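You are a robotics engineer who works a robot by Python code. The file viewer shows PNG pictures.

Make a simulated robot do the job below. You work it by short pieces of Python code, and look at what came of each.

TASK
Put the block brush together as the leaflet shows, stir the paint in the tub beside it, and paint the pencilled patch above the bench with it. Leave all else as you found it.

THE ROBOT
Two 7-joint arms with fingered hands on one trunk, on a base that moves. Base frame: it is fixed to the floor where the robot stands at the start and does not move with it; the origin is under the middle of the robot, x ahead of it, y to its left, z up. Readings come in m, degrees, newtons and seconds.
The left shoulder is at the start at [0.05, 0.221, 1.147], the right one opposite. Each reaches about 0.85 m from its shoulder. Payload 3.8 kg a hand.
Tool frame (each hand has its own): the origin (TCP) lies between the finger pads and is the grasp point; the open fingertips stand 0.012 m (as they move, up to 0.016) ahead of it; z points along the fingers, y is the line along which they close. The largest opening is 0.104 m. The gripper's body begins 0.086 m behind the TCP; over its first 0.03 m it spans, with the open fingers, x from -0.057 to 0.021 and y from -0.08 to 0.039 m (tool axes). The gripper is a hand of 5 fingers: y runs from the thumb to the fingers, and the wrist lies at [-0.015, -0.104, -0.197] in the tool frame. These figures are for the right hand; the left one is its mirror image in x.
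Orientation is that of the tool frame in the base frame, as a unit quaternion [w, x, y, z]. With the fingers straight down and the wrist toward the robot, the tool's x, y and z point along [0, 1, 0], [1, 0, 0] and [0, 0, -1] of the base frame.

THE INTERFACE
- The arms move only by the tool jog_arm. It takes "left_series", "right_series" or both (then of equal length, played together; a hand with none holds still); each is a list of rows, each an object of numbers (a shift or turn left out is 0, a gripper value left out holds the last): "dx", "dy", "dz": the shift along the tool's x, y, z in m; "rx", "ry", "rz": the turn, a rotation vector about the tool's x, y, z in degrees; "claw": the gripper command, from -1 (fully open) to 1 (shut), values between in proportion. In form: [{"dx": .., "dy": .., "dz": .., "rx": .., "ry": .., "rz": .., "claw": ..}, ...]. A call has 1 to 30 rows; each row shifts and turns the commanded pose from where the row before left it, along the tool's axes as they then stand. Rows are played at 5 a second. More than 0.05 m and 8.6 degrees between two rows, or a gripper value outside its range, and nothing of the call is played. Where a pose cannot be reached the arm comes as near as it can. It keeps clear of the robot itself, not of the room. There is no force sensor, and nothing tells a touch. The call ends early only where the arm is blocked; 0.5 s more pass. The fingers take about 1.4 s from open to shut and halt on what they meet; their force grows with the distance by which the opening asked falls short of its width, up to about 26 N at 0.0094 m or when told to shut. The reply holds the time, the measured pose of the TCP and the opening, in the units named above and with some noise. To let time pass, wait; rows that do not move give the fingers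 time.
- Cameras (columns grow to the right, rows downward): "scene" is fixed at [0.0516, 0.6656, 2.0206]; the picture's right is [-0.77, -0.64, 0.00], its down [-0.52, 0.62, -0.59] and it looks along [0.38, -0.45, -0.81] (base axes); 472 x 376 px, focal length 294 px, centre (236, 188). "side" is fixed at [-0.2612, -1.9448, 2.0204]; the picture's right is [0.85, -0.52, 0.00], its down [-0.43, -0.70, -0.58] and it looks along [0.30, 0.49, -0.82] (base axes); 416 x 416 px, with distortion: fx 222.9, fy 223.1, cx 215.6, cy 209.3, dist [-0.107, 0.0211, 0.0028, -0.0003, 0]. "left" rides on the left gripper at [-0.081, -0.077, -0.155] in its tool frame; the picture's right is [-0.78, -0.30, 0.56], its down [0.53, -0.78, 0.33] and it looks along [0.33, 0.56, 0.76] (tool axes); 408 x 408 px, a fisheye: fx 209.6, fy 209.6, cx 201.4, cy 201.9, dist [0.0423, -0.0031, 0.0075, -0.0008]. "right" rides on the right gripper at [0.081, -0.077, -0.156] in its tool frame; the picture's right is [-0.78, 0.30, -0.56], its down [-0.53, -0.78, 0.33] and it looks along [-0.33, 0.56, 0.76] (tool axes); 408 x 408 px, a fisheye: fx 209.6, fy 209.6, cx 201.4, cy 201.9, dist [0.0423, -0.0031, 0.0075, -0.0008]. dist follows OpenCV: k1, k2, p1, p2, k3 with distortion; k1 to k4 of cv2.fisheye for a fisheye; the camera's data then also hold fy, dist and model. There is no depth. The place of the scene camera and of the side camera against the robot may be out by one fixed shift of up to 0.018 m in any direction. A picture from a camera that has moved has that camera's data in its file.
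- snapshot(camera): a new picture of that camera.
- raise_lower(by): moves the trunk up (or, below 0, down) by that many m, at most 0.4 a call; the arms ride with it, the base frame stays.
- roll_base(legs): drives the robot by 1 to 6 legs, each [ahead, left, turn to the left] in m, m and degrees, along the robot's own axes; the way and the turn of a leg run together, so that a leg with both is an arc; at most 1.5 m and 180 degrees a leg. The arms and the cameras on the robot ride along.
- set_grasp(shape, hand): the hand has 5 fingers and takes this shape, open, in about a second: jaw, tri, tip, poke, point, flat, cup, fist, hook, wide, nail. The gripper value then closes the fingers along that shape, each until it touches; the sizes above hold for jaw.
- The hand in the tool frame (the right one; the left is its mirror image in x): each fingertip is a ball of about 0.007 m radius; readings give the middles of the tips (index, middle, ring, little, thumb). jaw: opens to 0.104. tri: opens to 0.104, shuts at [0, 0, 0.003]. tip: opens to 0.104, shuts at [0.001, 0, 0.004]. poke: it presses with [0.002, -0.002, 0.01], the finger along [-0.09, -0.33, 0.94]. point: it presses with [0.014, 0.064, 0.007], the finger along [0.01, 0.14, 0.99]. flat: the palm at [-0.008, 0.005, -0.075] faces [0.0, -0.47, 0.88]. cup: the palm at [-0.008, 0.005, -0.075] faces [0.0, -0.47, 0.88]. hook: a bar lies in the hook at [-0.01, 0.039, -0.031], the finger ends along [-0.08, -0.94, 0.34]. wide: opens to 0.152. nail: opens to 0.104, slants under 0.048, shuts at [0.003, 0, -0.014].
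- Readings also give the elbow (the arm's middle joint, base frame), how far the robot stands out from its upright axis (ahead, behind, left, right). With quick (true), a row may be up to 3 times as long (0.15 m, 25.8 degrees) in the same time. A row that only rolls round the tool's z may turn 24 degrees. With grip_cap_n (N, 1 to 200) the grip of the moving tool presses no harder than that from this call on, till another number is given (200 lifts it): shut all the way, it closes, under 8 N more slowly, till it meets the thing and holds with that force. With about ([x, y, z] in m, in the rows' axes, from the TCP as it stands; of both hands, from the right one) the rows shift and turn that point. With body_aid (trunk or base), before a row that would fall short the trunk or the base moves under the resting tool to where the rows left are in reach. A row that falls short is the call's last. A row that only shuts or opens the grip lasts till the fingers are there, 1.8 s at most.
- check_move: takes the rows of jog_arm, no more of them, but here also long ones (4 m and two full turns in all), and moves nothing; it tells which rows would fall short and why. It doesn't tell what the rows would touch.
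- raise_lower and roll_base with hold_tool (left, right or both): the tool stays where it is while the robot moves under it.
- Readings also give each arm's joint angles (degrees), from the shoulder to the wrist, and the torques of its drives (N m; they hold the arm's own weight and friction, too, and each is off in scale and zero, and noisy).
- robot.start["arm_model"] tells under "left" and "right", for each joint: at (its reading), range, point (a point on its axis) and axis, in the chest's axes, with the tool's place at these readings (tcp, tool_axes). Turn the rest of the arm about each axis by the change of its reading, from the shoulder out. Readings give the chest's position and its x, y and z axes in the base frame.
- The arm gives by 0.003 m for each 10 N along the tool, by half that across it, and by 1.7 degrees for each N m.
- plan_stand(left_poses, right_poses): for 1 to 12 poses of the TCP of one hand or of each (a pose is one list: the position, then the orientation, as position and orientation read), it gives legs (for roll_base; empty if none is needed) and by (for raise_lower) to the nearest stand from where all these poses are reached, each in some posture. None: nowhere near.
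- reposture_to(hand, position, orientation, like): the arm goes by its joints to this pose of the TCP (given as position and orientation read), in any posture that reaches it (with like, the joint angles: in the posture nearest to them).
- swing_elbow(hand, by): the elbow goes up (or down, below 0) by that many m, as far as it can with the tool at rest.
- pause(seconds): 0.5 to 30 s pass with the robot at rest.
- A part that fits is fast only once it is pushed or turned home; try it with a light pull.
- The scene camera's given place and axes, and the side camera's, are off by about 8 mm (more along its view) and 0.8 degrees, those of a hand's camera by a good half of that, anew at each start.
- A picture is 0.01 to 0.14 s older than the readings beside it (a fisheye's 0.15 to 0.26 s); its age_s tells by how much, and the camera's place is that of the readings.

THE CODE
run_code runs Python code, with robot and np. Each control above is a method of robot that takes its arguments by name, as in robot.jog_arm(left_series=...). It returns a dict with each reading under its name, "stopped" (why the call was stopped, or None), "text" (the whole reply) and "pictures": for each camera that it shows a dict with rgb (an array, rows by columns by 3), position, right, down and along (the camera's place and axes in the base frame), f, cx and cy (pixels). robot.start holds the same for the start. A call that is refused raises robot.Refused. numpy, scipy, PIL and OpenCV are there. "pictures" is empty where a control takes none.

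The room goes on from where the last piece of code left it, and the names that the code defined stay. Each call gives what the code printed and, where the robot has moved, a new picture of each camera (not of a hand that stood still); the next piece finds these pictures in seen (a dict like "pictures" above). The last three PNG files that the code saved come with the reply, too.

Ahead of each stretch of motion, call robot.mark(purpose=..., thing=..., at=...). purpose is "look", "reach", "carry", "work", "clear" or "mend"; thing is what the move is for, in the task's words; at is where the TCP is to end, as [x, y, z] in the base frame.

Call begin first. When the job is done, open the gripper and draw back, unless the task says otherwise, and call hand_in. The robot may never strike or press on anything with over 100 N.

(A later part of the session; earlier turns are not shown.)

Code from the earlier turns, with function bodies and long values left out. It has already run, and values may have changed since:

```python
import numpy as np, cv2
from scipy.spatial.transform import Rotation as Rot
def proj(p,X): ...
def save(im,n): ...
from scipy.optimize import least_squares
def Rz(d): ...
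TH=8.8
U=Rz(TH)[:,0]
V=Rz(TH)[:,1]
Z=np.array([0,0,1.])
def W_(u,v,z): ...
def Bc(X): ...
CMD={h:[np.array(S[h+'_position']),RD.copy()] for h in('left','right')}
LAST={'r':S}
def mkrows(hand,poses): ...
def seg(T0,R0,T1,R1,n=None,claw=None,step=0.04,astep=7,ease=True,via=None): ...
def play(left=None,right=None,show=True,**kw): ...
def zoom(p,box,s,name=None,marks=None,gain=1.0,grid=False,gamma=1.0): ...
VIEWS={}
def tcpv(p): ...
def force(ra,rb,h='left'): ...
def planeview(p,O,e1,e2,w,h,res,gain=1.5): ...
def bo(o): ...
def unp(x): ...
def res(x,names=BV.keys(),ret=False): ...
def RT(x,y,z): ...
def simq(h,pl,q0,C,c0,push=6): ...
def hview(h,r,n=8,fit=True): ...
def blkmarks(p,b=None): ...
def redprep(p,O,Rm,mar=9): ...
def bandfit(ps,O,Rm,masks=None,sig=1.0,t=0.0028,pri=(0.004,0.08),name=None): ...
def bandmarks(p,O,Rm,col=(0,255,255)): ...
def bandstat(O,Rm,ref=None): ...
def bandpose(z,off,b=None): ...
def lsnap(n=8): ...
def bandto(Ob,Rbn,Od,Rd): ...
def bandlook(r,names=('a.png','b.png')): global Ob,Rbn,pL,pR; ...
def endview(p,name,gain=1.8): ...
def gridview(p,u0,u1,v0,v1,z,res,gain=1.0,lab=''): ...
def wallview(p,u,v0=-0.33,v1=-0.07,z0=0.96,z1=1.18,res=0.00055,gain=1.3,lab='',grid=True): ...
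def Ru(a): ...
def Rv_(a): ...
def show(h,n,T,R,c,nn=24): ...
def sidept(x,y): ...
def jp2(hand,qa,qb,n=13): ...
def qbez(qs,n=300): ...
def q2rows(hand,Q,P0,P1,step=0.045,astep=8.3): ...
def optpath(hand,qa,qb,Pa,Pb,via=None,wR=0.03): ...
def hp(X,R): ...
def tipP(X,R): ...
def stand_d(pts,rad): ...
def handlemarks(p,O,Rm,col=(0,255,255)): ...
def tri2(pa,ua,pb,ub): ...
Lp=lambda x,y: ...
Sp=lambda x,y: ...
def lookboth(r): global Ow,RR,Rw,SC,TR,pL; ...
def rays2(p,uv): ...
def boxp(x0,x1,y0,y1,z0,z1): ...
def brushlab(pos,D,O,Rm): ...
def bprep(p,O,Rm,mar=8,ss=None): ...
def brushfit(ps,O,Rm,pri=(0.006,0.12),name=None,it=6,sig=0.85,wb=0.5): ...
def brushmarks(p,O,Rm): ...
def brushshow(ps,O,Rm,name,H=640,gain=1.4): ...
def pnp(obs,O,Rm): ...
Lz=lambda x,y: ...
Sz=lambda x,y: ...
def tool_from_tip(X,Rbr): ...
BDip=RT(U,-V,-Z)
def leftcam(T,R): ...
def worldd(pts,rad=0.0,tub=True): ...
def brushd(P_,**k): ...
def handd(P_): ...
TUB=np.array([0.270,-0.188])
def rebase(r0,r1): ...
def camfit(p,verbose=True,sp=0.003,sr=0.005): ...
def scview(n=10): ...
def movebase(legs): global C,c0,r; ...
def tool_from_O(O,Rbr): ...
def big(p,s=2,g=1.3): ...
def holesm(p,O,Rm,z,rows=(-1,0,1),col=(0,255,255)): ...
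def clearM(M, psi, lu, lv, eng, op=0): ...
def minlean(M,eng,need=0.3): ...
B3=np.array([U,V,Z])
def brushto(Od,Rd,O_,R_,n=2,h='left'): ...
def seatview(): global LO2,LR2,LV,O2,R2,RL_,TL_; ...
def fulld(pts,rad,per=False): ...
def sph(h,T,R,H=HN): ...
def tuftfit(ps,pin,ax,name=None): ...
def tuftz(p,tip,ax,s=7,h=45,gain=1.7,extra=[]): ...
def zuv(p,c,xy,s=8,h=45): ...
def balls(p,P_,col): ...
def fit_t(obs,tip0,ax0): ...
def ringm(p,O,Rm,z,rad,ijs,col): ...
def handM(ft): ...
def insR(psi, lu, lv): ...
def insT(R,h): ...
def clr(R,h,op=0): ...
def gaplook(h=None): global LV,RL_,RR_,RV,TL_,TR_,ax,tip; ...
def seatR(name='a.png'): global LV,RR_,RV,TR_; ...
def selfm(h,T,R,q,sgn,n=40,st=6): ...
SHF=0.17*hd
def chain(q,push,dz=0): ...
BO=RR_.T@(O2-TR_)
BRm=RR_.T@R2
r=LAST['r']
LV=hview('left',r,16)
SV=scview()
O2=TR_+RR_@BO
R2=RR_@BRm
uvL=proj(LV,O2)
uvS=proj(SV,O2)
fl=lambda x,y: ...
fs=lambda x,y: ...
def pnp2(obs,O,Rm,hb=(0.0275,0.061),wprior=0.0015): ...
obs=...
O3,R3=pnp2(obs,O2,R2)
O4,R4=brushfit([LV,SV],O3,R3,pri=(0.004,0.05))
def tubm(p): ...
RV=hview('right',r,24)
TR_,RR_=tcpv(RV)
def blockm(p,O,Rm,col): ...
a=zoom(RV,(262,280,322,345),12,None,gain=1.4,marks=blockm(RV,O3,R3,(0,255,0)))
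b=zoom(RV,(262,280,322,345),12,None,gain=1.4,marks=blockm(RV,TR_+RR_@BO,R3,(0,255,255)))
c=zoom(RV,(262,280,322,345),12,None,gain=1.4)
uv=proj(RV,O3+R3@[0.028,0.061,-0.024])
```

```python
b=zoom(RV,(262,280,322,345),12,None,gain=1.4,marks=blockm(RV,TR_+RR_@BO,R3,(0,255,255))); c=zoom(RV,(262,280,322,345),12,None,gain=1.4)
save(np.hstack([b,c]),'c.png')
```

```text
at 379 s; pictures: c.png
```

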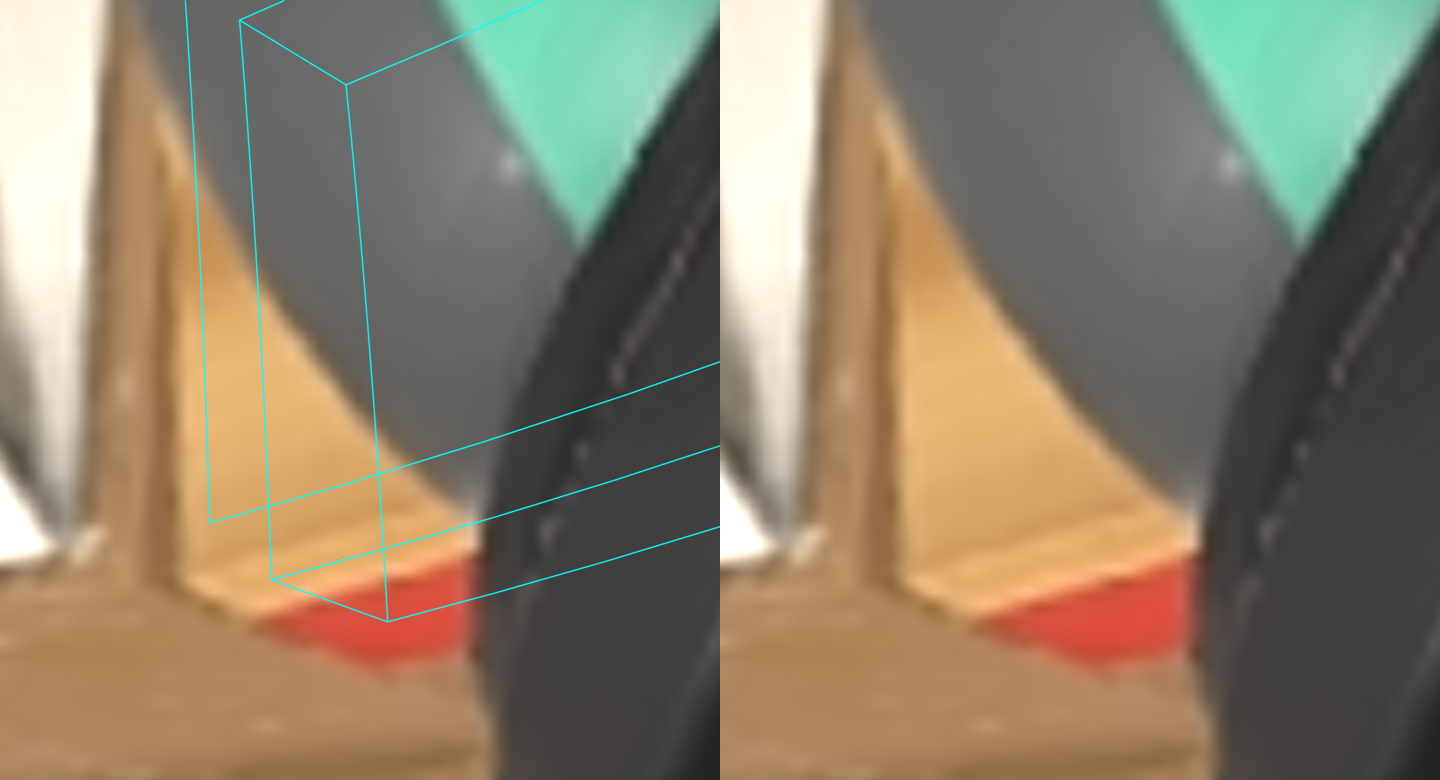

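```python
obs2=obs+[(RV,('c',1,1),np.array([374.9,227.7]),1),(RV,('c',-1,-1),np.array([276.5,327.7]),1),(RV,(-0.0308,-0.0645,0.0093),np.array([293.3,336.0]),0.6)]
O3,R3=pnp2(obs2,O2,R2); print(Bc(O3),np.round(B3@R3,3)); print(np.round(RR_.T@(O3-TR_)*1000,1),np.round(RR_.T@R3,3))
BO=RR_.T@(O3-TR_); BRm=RR_.T@R3; RREF0=RV
a=zoom(LV,(245,140,375,275),6,None,gain=1.5,marks=brushmarks(LV,O3,R3)+tubm(LV)); b=zoom(SV,(135,135,195,200),12.46,None,gain=1.1,marks=brushmarks(SV,O3,R3)+tubm(SV))
save(np.hstack([a[:806],b[:806]]),'a.png')
for k in('lW','lT'): 
    p=VIEWS[k]; globals()['im_'+k]=planeview(p,W_(0.35,-0.09,0.82),-V,-U,0.20,0.16,0.0003,1.2)
save(np.hstack([im_lW,im_lT]),'b.png')
```

```text
res [-0.4  0.1  0.2 -1.3  0.7 -0.4 -0.7 -0.8 -0.4 -0.9 -0.1 -0.1 -0.4  1.  -0.3  0.4 -0.3  0.1  0.4 -0.1  0.3  0.2  0.3  0.5 -0.2 -0.1  0.1  0.8  0.2  0.5 -0.4
 -0.2] half [29.4 63.5]
[ 0.1687 -0.1908  0.9706] [[ 0.996  0.093  0.011]
 [ 0.093 -0.996 -0.003]
 [ 0.01   0.004 -1.   ]]
[-139.6   -6.5  -71.1] [[-0.048  0.014 -0.999]
 [ 0.959  0.281 -0.042]
 [ 0.28  -0.96  -0.027]]
at 379 s; pictures: a.png, b.png
```

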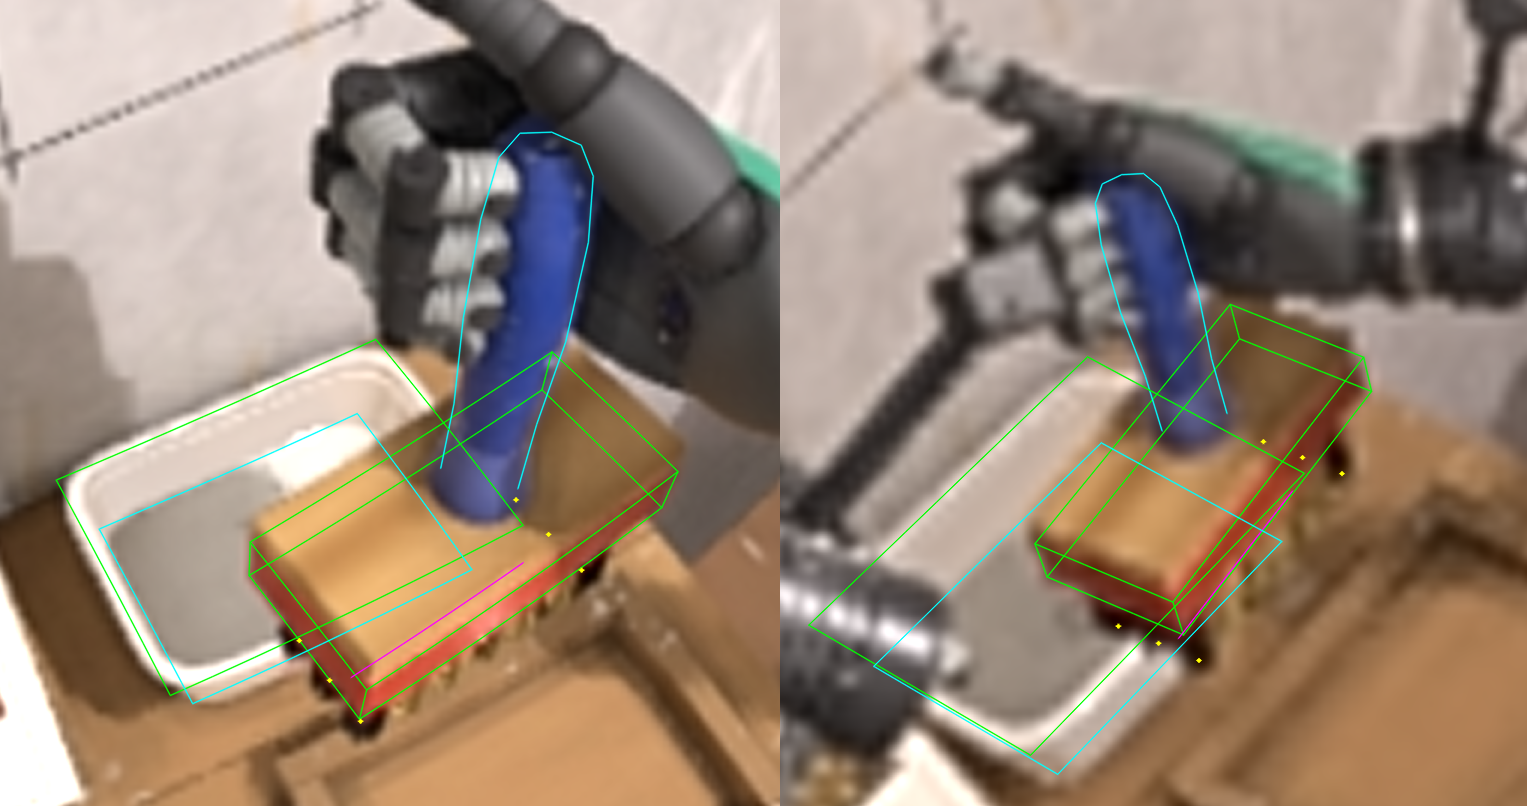

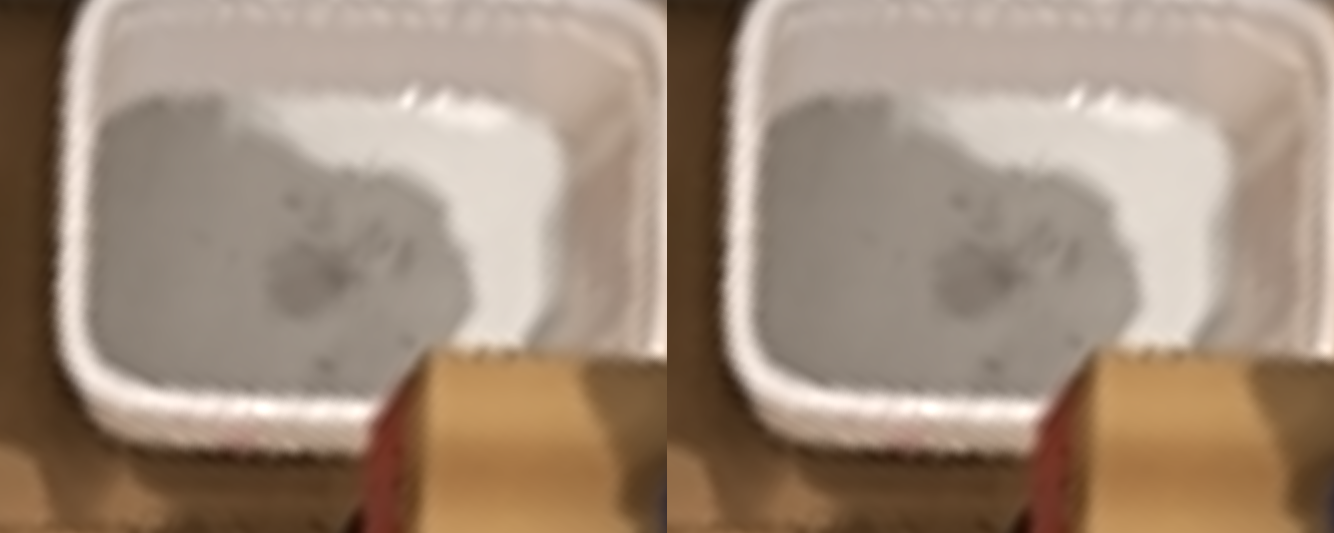

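```python
RDp=Rz(-1.3)@Rv_(-3)@BDip
def cmd_tip(X,Rb_,off=None,dR=None):
    T_,R_=tool_from_tip(X,Rb_); return [T_-(OFFRR if off is None else off),(DRR if dR is None else dR).T@R_,None]
T,R=CMD['right']; OFFRR=TR_-T; DRR=RR_@R.T; print(np.round(B3@OFFRR*1000,1),np.round(Rot.from_matrix(DRR).as_rotvec(degrees=True),2))
OFFRR=bo([-0.0005,0.0015,0.0]); DRR=np.eye(3)
A=cmd_tip(W_(0.271,-0.188,0.868),RDp)
pl=seg(T,R,A[0],A[1],n=4,via=[A[0]+0.035*Z-0.01*U]); pl+=[[A[0],A[1],None]]
def tipat(P_): return Bc(P_[0]+OFFRR+P_[1]@(BO+BRm[:,2]*0.0595))
for P_ in pl: print(np.round(tipat(P_),3))
print(robot.check_move(right_series=mkrows('right',pl+[cmd_tip(W_(0.271,-0.188,0.84),RDp),cmd_tip(W_(0.288,-0.188,0.808),RDp)]))['text'][:300])
robot.mark(purpose='carry',thing='block brush over the paint tub',at=A[0].tolist())
r=play(right=pl)
def brushlook(box=(245,140,375,275),s=6,marks=True,name='a.png'):
    global LV,RV,SV,TR_,RR_,O3,R3
    r=LAST['r']; LV=hview('left',r,16); SV=scview(); RV=hview('right',r,12); TR_,RR_=tcpv(RV); O3=TR_+RR_@BO; R3=RR_@BRm
    print('tip',Bc(O3+R3[:,2]*0.0595),'axes',np.round(B3@R3,3).tolist(),'off',np.round(B3@(TR_-CMD['right'][0])*1000,1),'w',r['right_gripper_width'])
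    a=zoom(LV,box,s,None,gain=1.5,marks=(brushmarks(LV,O3,R3)+tubm(LV)) if marks else None); b=zoom(SV,(115,120,195,200),10.1,None,gain=1.1,marks=(brushmarks(SV,O3,R3)+tubm(SV)) if marks else None)
    h=min(a.shape[0],b.shape[0]); save(np.hstack([a[:h],b[:h]]),name)
brushlook((225,130,355,265))
```

```text
[ 0.8  1.6 -0.3] [ 0.16 -0.07 -0.03]
[ 0.192 -0.191  0.909]
[ 0.226 -0.19   0.902]
[ 0.256 -0.189  0.888]
[ 0.271 -0.188  0.868]
[ 0.271 -0.188  0.868]
every row is in reach
right fingertips at the last pose, as now bent (base frame): [[0.947, 0.248, 1.015], [0.947, 0.25, 0.998], [0.945, 0.25, 0.981], [0.949, 0.25, 0.965], [0.991, 0.25, 1.063]]
t 380.3 stopped None chest [0.2631, 0.2815, 1.1516] base [0.2521, 0.2808, 9.0]
right B [ 0.2831 -0.1242  1.0716] err mm [1.3 1.1 1.8] deg [ 0.48 -0.13 -0.02] w 0.0041 q [58.1, 43.5, -51.9, 88.7, 116.6, -1.5, 32.9]
left feats 23 med 0.14 shift [-0.5  2.6 -2. ] [-0.06  0.05 -0.16]
right feats 37 med 0.16 shift [ 0.7  2.2 -0.7] [-0.15 -0.1   0.18]
tip [ 0.2736 -0.1842  0.8681] axes [[0.998, -0.022, 0.055], [-0.022, -1.0, 0.006], [0.055, -0.007, -0.998]] off [1.4 3.9 0.5] w 0.0041
at 380 s; pictures: scene, right, side, a.png
```

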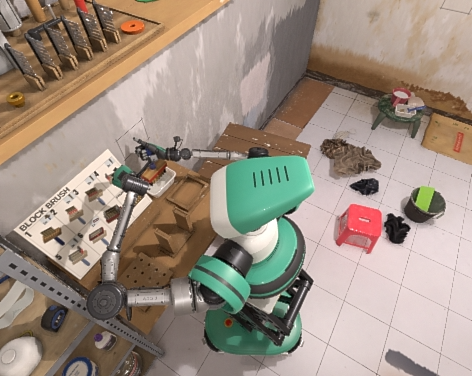

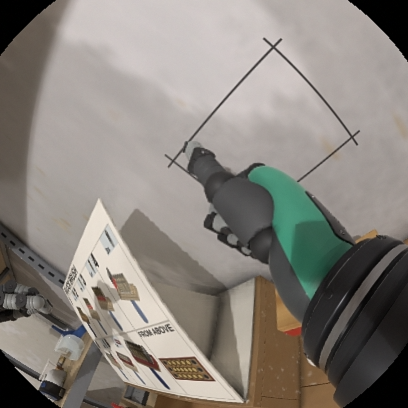

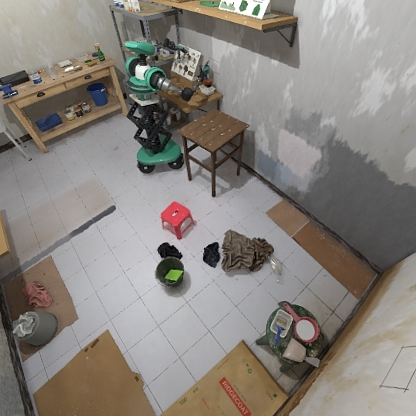

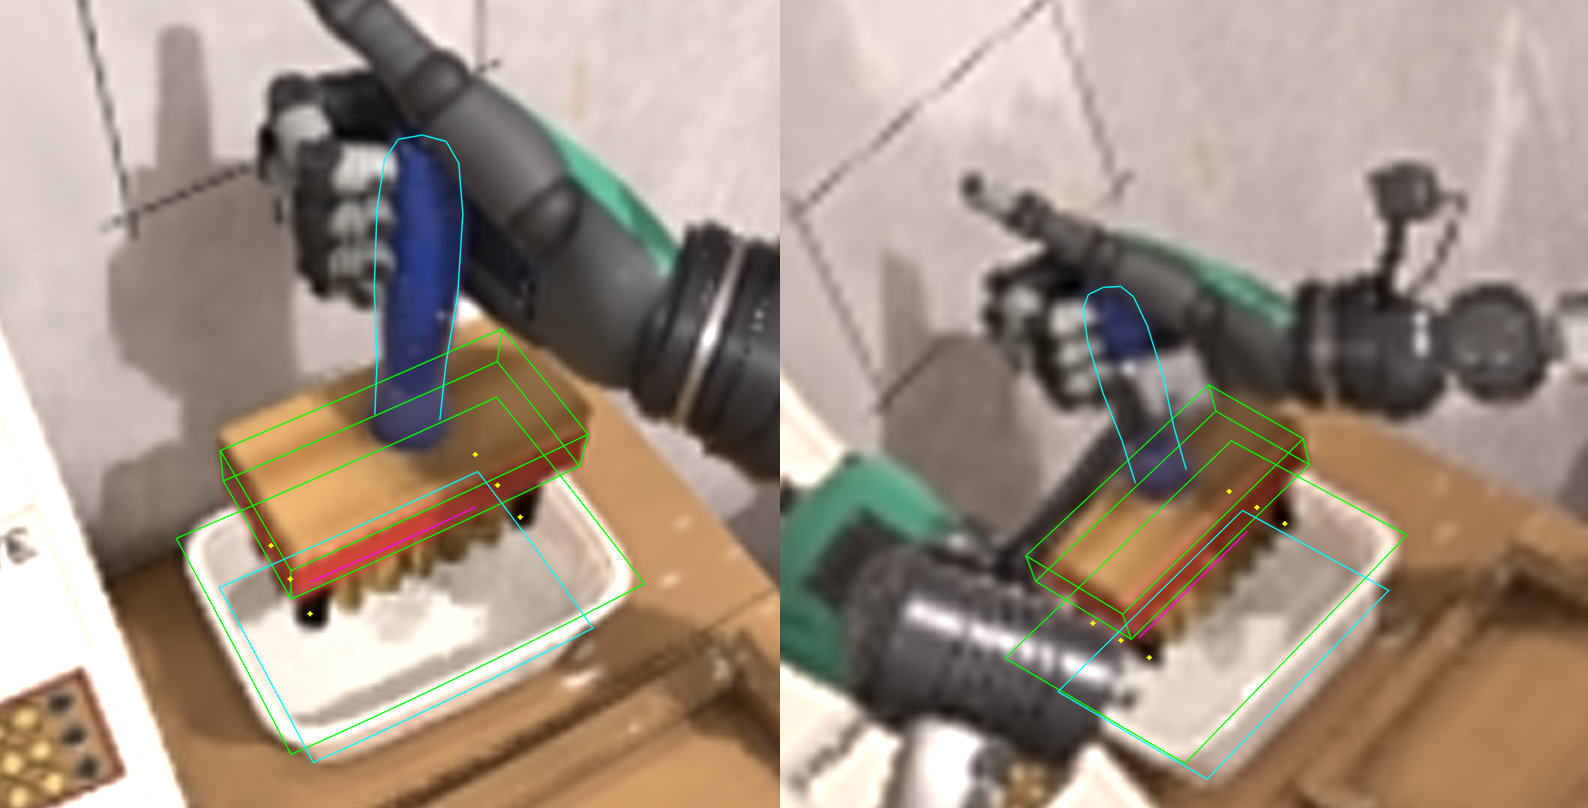

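```python
T,R=CMD['right']; T1=T-0.002*U-0.003*V
pl=[[T1-d*Z,R,None] for d in(0.018,0.042,0.055,0.0585,0.0585)]
robot.mark(purpose='work',thing='dip the brush into the paint',at=pl[-1][0].tolist())
r0=r; r=play(right=pl); print('force',force(r0,r,'right')); brushlook((225,130,355,265))
save(np.hstack([zoom(LV,(245,195,345,265),8,None,gain=1.3),zoom(SV,(135,160,185,202),13.34,None,gain=1.0)[:560]]),'b.png')
```

```text
t 381.5 stopped None chest [0.2634, 0.2816, 1.1516] base [0.2521, 0.2808, 9.0]
right B [ 0.2814 -0.1274  1.0108] err mm [ 1.6  0.9 -0.5] deg [ 0.48 -0.13 -0.02] w 0.0036 q [41.6, 31.4, -31.8, 84.0, 114.6, -12.3, 16.4]
force [8.1 0.3 1. ]
left feats 24 med 0.11 shift [-1.1  2.3 -1.4] [-0.04  0.02 -0.12]
right feats 15 med 0.11 shift [-0.8  1.3  1.9] [-0.11 -0.08 -0.04]
tip [ 0.2717 -0.1888  0.81  ] axes [[0.998, -0.026, 0.056], [-0.026, -1.0, 0.006], [0.056, -0.007, -0.998]] off [1.7 2.1 1. ] w 0.0036
at 382 s; pictures: scene, right, side, a.png, b.png
```

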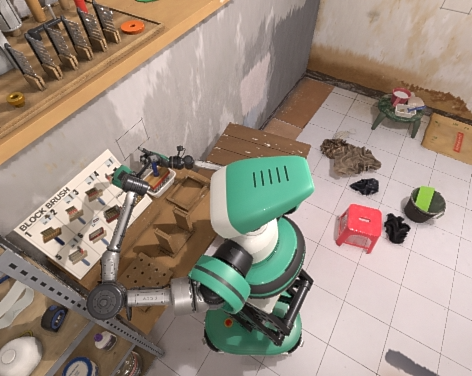

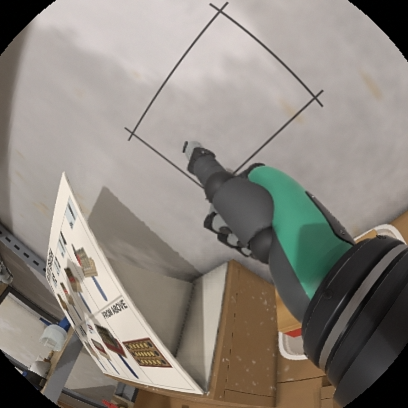

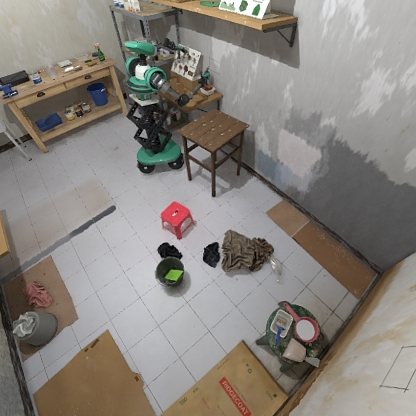

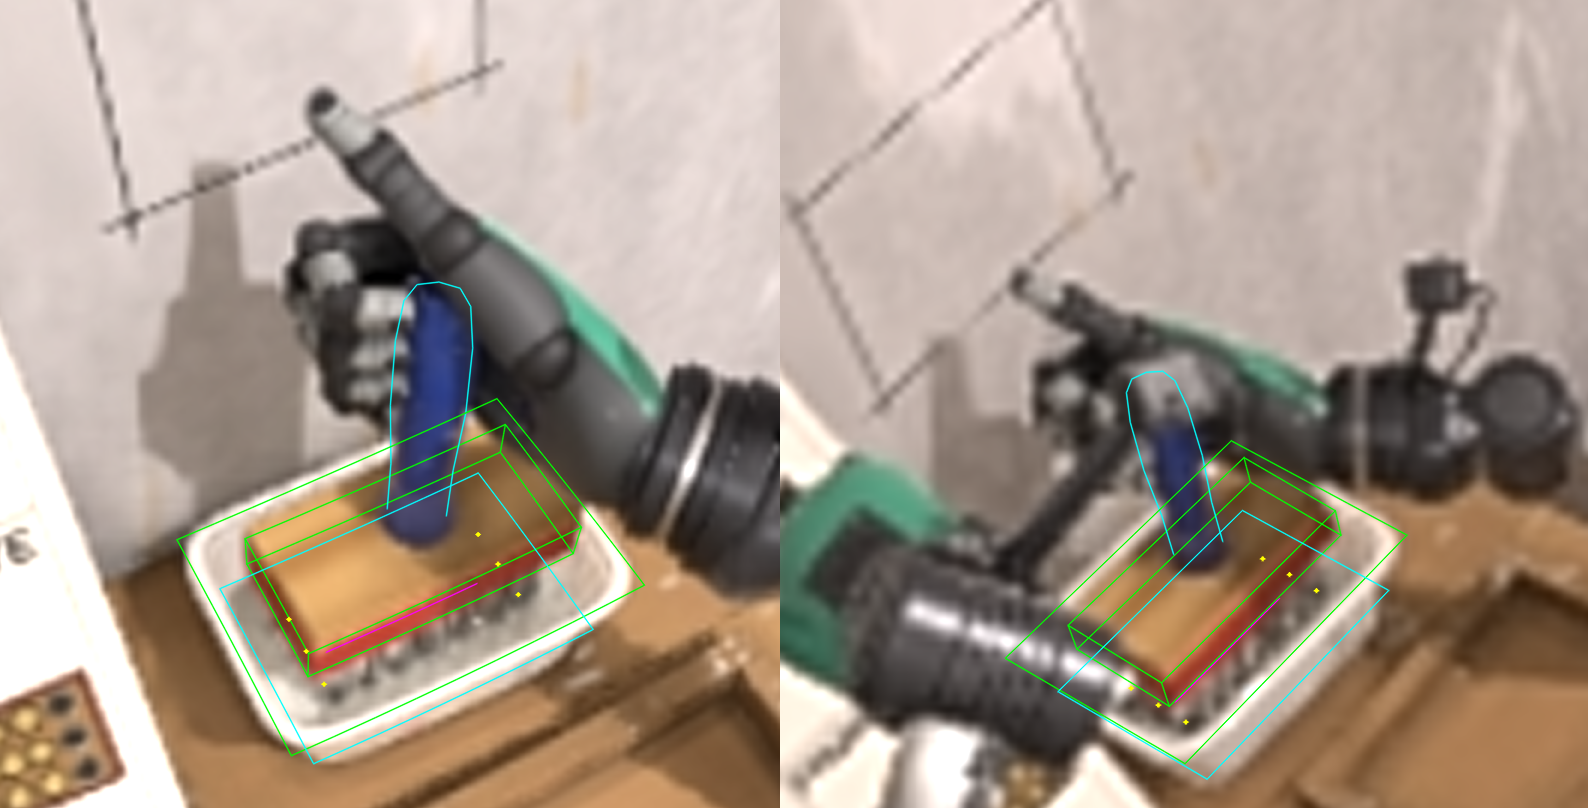

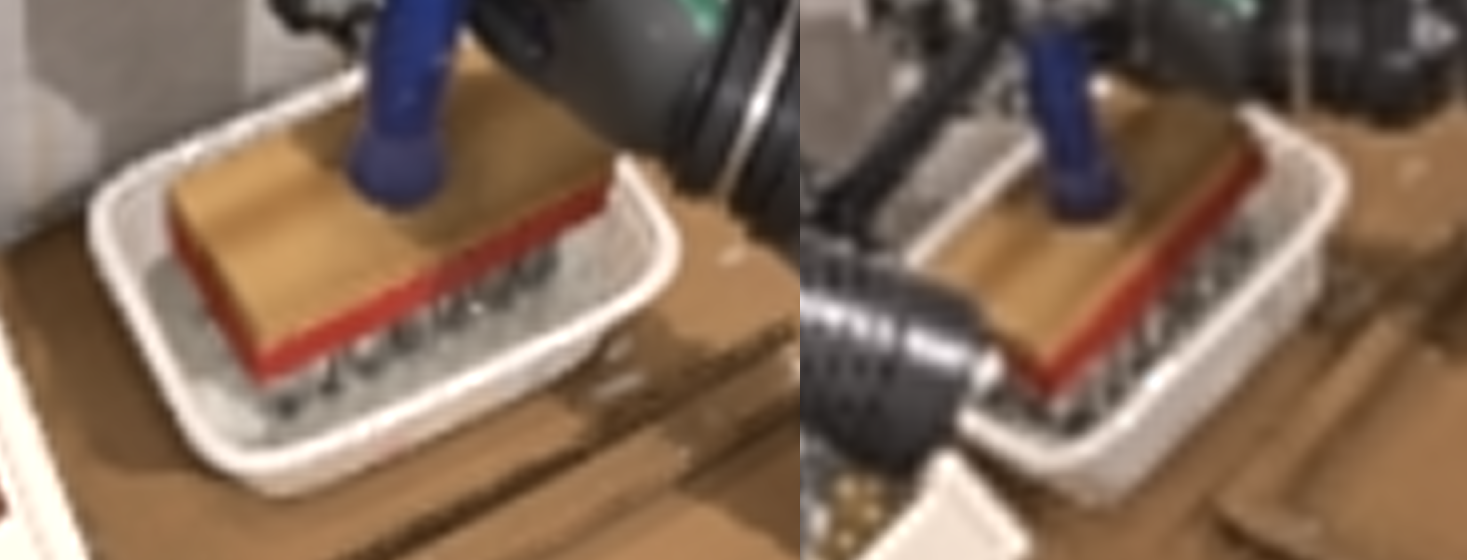

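```python
TST,RST=CMD['right']; TST=TST-0.0007*U+0.0005*V-0.001*Z; eu=Rz(-1.3)@U; ev=Rz(-1.3)@V
def stir(k0,k1,au=0.017,av=0.0085,ramp=True):
    return [[TST+min(1,(k/2.5 if ramp else 1))*(au*np.cos(np.radians(90+45*k))*eu+av*np.sin(np.radians(90+45*k))*ev),RST,None] for k in range(k0,k1+1)]
robot.mark(purpose='work',thing='stir the paint in the tub',at=TST.tolist())
r=play(right=stir(1,30)); brushlook((225,130,355,265))
save(np.hstack([zoom(LV,(245,195,345,265),8,None,gain=1.3),zoom(SV,(135,160,185,202),13.34,None,gain=1.0)[:560]]),'b.png')
```

```text
t 388.0 stopped None chest [0.2644, 0.2807, 1.1525] base [0.2521, 0.2808, 9.0]
right B [ 0.2984 -0.1276  1.0101] err mm [ 2.3  0.6 -0.2] deg [ 0.48 -0.13 -0.02] w 0.0033 q [42.9, 27.2, -29.0, 78.9, 113.1, -15.8, 14.4]
left feats 23 med 0.12 shift [-1.2  2.2 -1.6] [-0.03 -0.   -0.11]
right feats 20 med 0.14 shift [-1.2  1.2  0.3] [-0.09 -0.06 -0.02]
tip [ 0.2868 -0.1893  0.8079] axes [[0.998, -0.024, 0.054], [-0.024, -1.0, 0.006], [0.054, -0.008, -0.999]] off [ 0.7  1.6 -0.1] w 0.0033
at 388 s; pictures: scene, right, side, a.png, b.png
```

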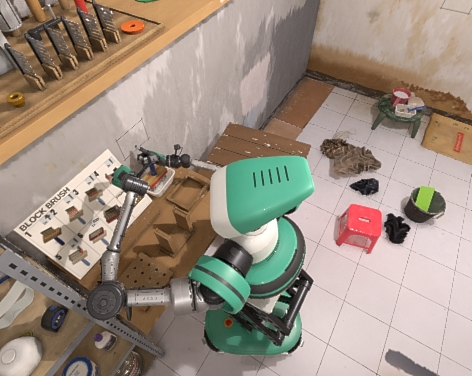

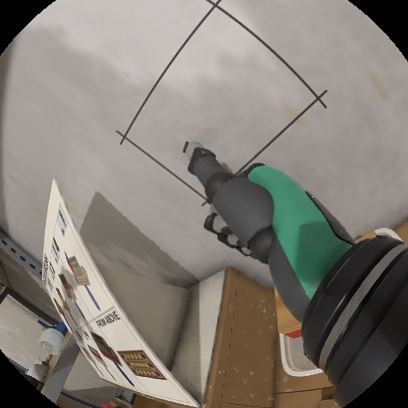

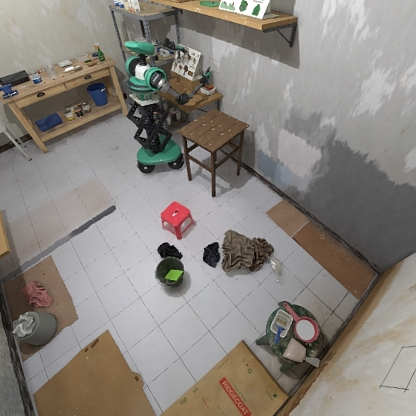

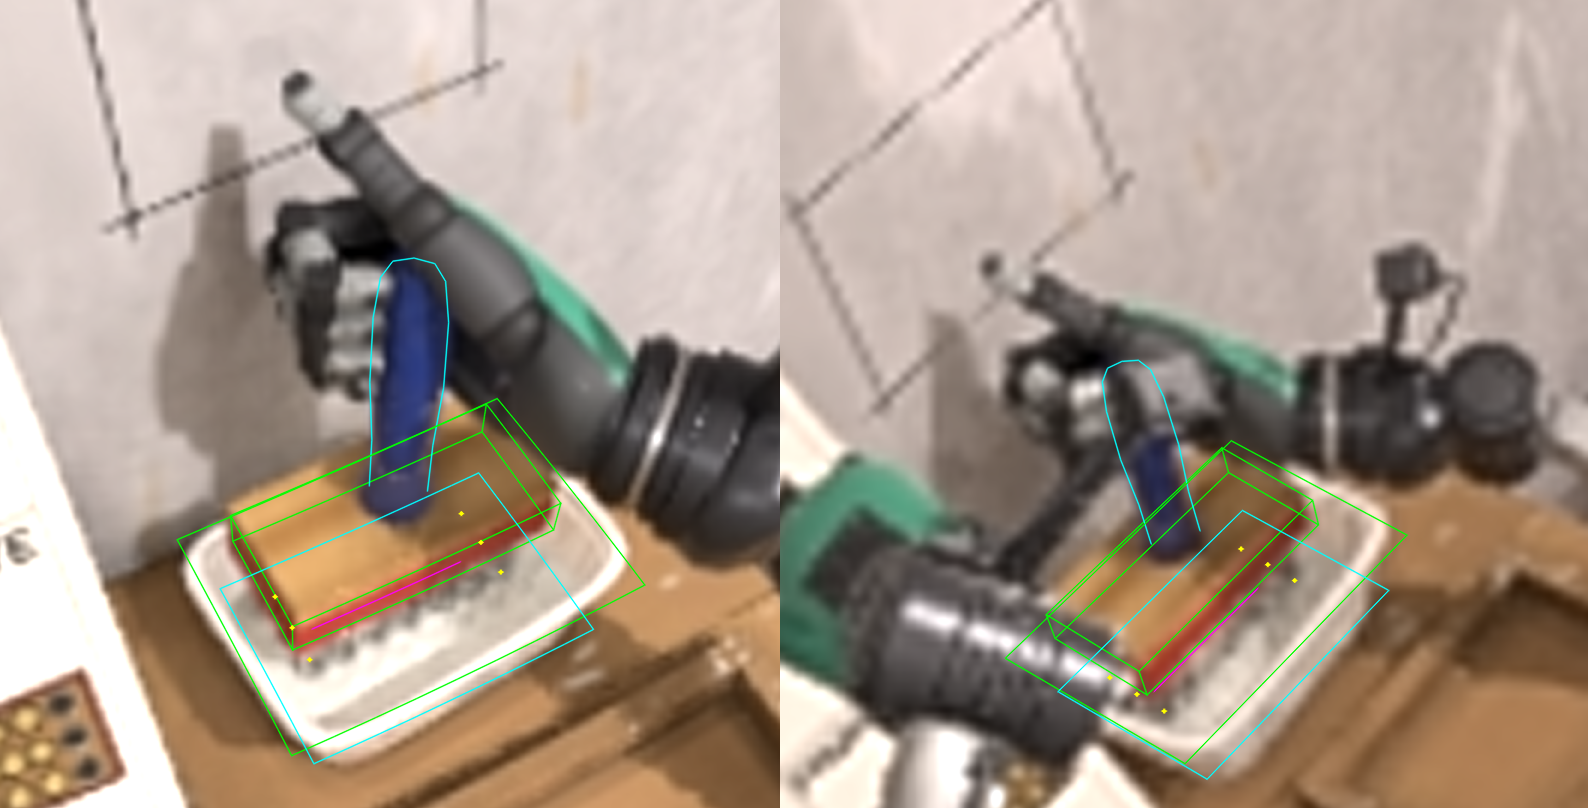

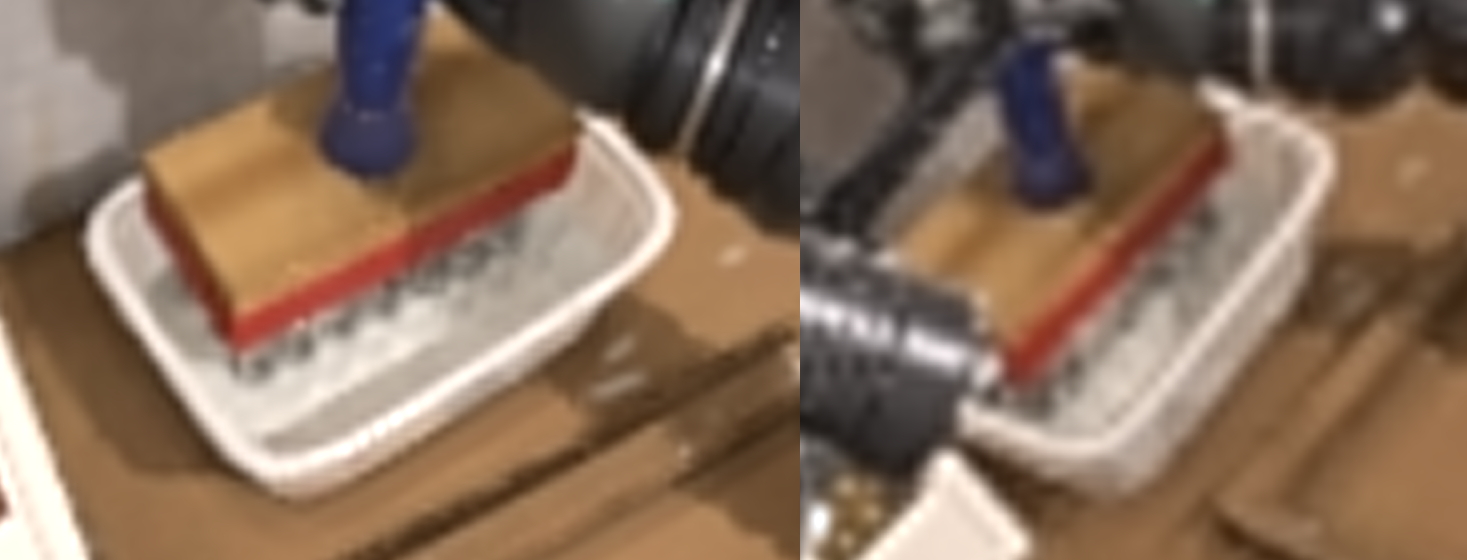

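```python
def rrect(a,b,r_,n=8):
    out=[]
    for (sx,sy),t0 in zip([(1,1),(-1,1),(-1,-1),(1,-1)],[0,90,180,270]):
        t=np.radians(t0+np.linspace(0,90,n)); out.append(np.c_[sx*(a-r_)+r_*np.cos(t),sy*(b-r_)+r_*np.sin(t)])
    return np.vstack(out+[out[0][:1]])
def tubview(p,z,tub,yaw,dims=(0.0585,0.083,0.02),gain=1.3,res=0.0003):
    im=planeview(p,W_(0.36,-0.08,z),-V,-U,0.22,0.18,res,gain).copy()
    if dims:
        P_=rrect(*dims); c,s_=np.cos(np.radians(yaw)),np.sin(np.radians(yaw)); u=tub[0]+c*P_[:,0]-s_*P_[:,1]; v=tub[1]+s_*P_[:,0]+c*P_[:,1]
        cv2.polylines(im,[np.round(np.c_[(-0.08-v)/res,(0.36-u)/res]).astype(np.int32)],False,(0,255,0),1)
    return im
save(np.vstack([np.hstack([tubview(VIEWS['lW'],0.857,TUB,-1.3),tubview(LV,0.857,TUB,-1.3)]),np.hstack([tubview(VIEWS['lW'],0.82,TUB,-1.3,None),tubview(LV,0.82,TUB,-1.3,None)])]),'a.png')
```

```text
at 388 s; pictures: a.png
```

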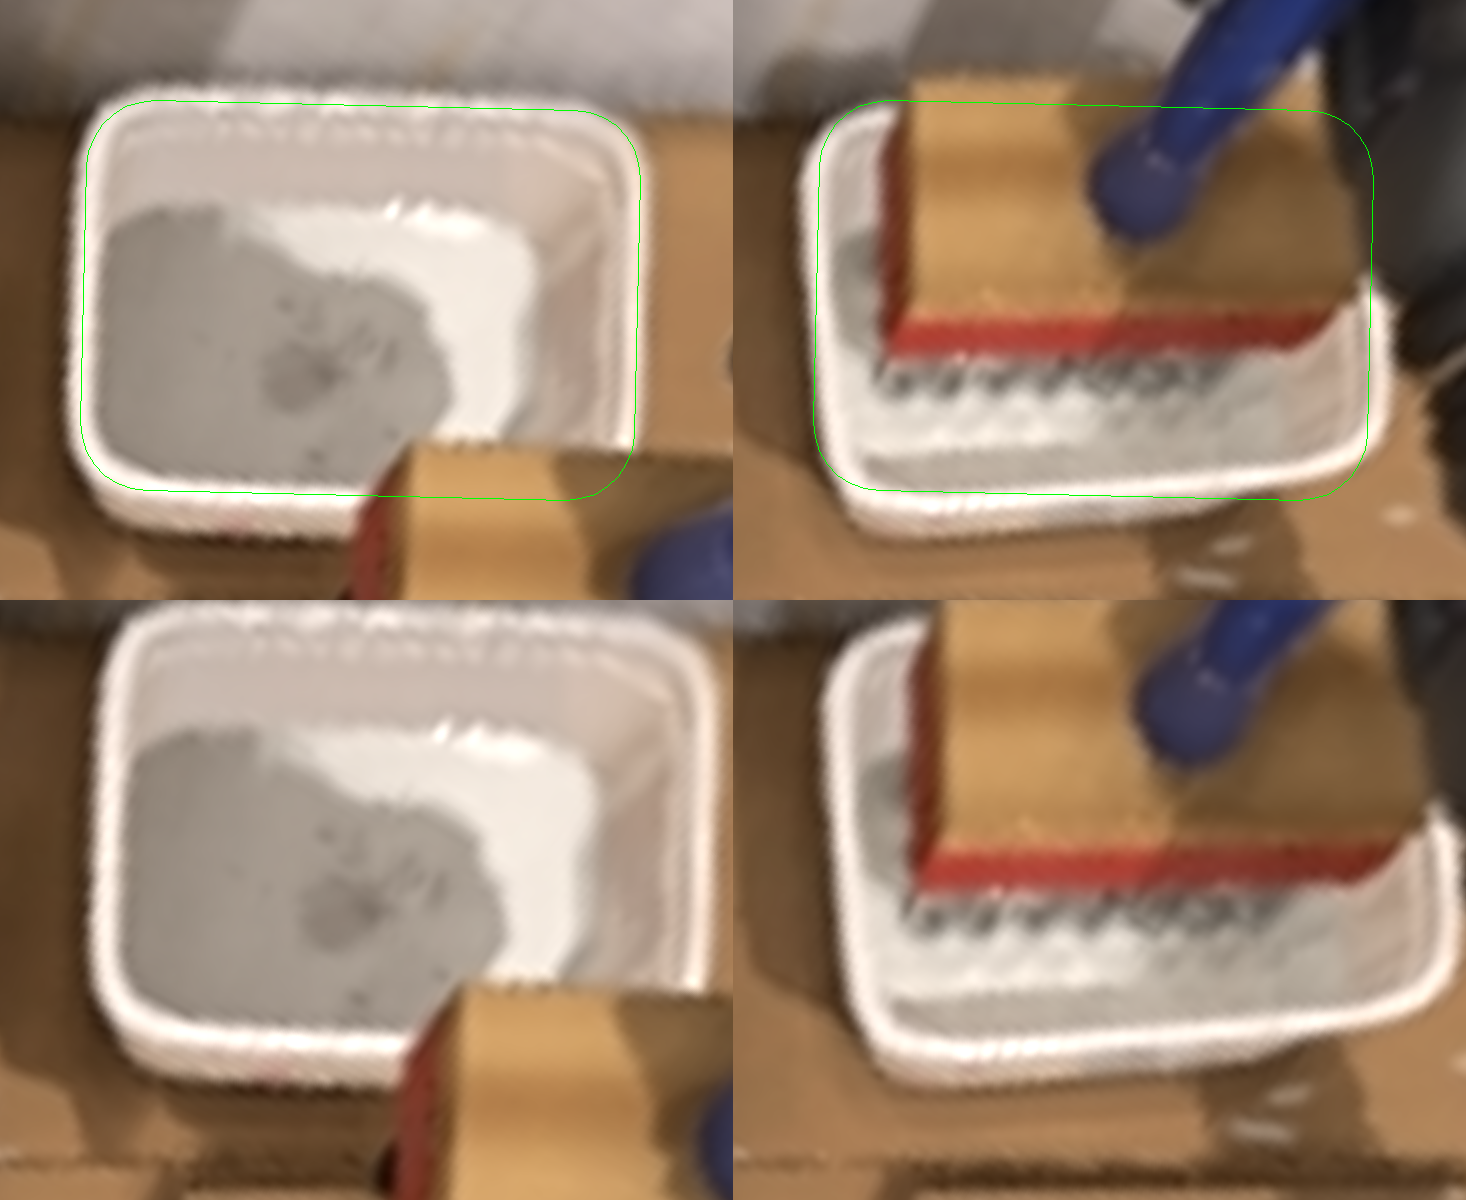

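```python
TUB2=np.array([0.273,-0.189]); YT=4.3
RDp=Rz(YT)@Rv_(-3)@BDip; OFFRR=bo([0.0,0.002,0.0])
Pc=cmd_tip(W_(TUB2[0]+0.0005,TUB2[1]+0.001,0.8092),RDp); eu=Rz(YT)@U; ev=Rz(YT)@V
T,R=CMD['right']; R_old=R.copy(); pl=[]
for k in range(1,31):
    f_=min(1,k/3); Rk=R_old@Rot.from_rotvec(f_*Rot.from_matrix(R_old.T@Pc[1]).as_rotvec()).as_matrix(); th=np.radians(45*k); g=1.0
    X=Pc[0]+Pc[1]@(BO+BRm[:,2]*0.0595)+g*(0.016*np.cos(th)*eu+0.0055*np.sin(th)*ev)
    pl.append([X-Rk@(BO+BRm[:,2]*0.0595),Rk,None])
r=play(right=pl); brushlook((225,130,355,265),marks=False)
save(np.hstack([tubview(LV,0.857,TUB2,YT),tubview(LV,0.82,TUB,-1.3,None)]),'b.png')
```

```text
t 394.4 stopped None chest [0.2647, 0.2808, 1.1521] base [0.2521, 0.2809, 9.0]
right B [ 0.2796 -0.1301  1.012 ] err mm [1.7 0.5 1. ] deg [ 0.52  0.07 -0.04] w 0.0032 q [41.3, 27.6, -25.6, 79.5, 115.8, -23.8, 11.8]
left feats 23 med 0.12 shift [-1.4  1.9 -1.7] [-0.   -0.02 -0.11]
right feats 27 med 0.22 shift [-0.2  2.  -0.7] [-0.16 -0.05 -0.04]
tip [ 0.2754 -0.1918  0.8084] axes [[0.996, 0.071, 0.053], [0.071, -0.997, 0.009], [0.054, -0.006, -0.999]] off [ 1.5  2.5 -0.4] w 0.0032
at 396 s; pictures: scene, right, side, a.png, b.png
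```

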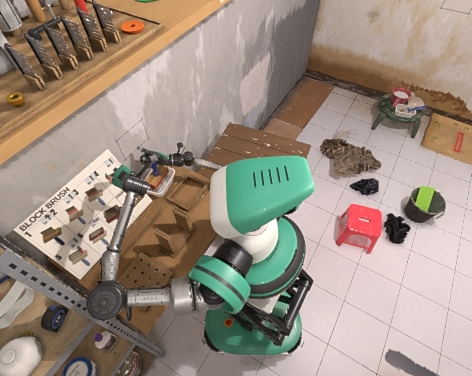

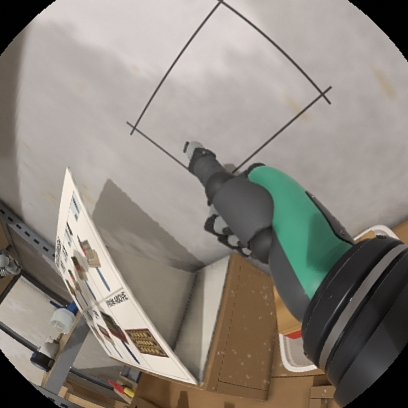

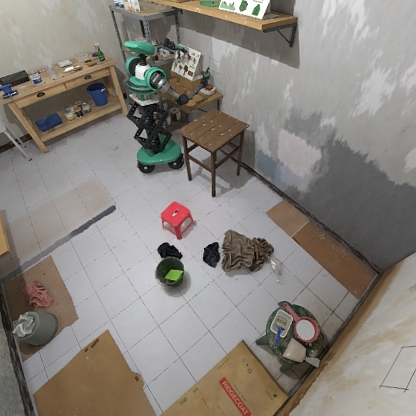

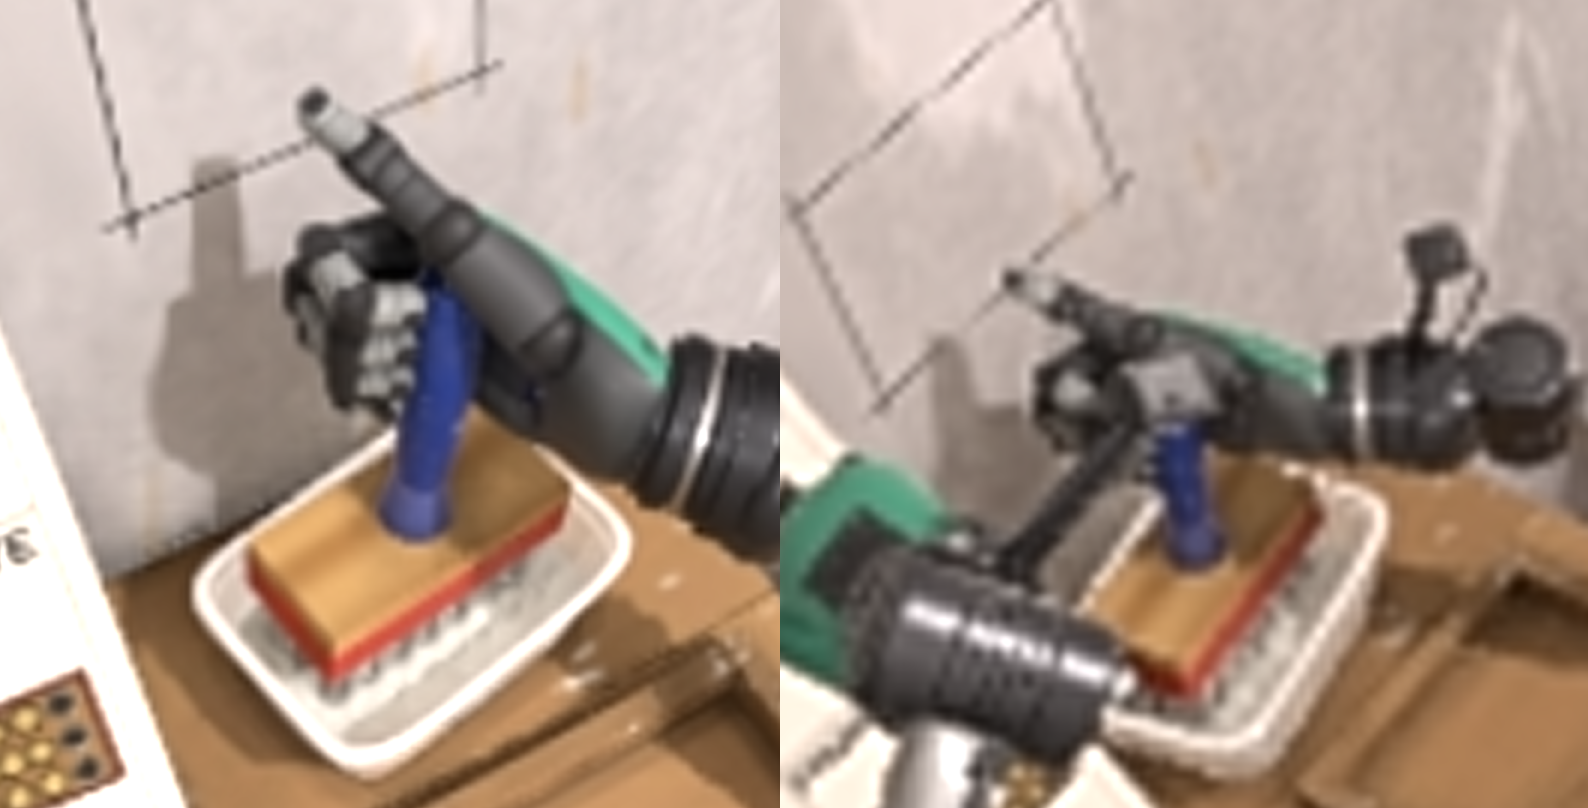

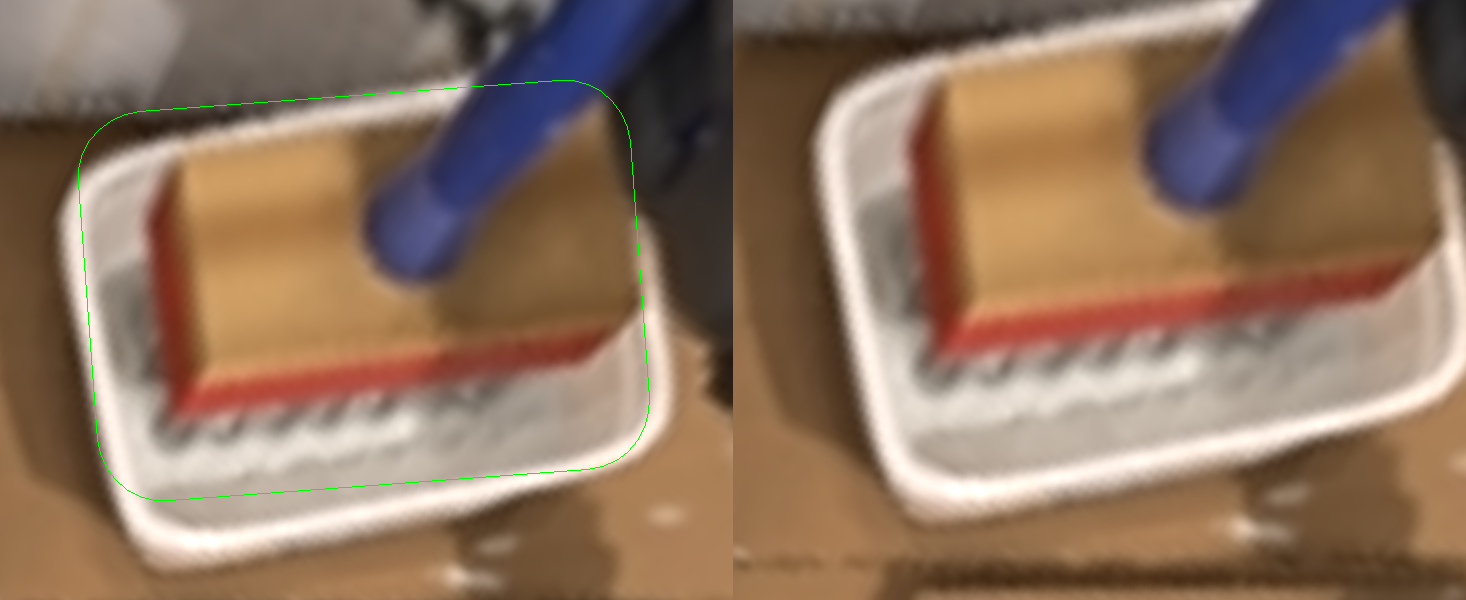

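```python
T,R=CMD['right']; T1=T-0.004*U+0.002*V
pl=[[T1+d*Z,R,None] for d in(0.008,0.03,0.058,0.072,0.072)]
robot.mark(purpose='work',thing='lift the brush out of the paint',at=pl[-1][0].tolist())
r0=r; r=play(right=pl); brushlook((225,130,355,265),marks=False)
TUB2=np.array([0.266,-0.190]); YT=11
save(np.vstack([np.hstack([tubview(LV,0.857,TUB2,YT),tubview(LV,0.82,TUB,-1.3,None,gain=1.15)]),np.hstack([tubview(SV,0.82,TUB2,YT,None,gain=0.95),tubview(VIEWS['lW'],0.82,TUB,-1.3,None)])]),'b.png')
```

```text
t 397.3 stopped None chest [0.2645, 0.2806, 1.1525] base [0.2521, 0.2808, 9.0]
right B [ 0.2746 -0.1279  1.084 ] err mm [0.6 0.7 1. ] deg [ 0.47  0.02 -0.21] w 0.0032 q [50.4, 37.6, -35.7, 87.0, 110.1, -16.8, 31.7]
left feats 24 med 0.16 shift [-1.2  2.5 -1.4] [-0.06 -0.   -0.16]
right feats 35 med 0.19 shift [-1.   2.2 -0.7] [-0.14 -0.09  0.02]
tip [ 0.2703 -0.1899  0.8802] axes [[0.996, 0.072, 0.052], [0.071, -0.997, 0.01], [0.053, -0.006, -0.999]] off [ 0.6  2.4 -0.6] w 0.0032
at 398 s; pictures: scene, right, side, a.png, b.png
```

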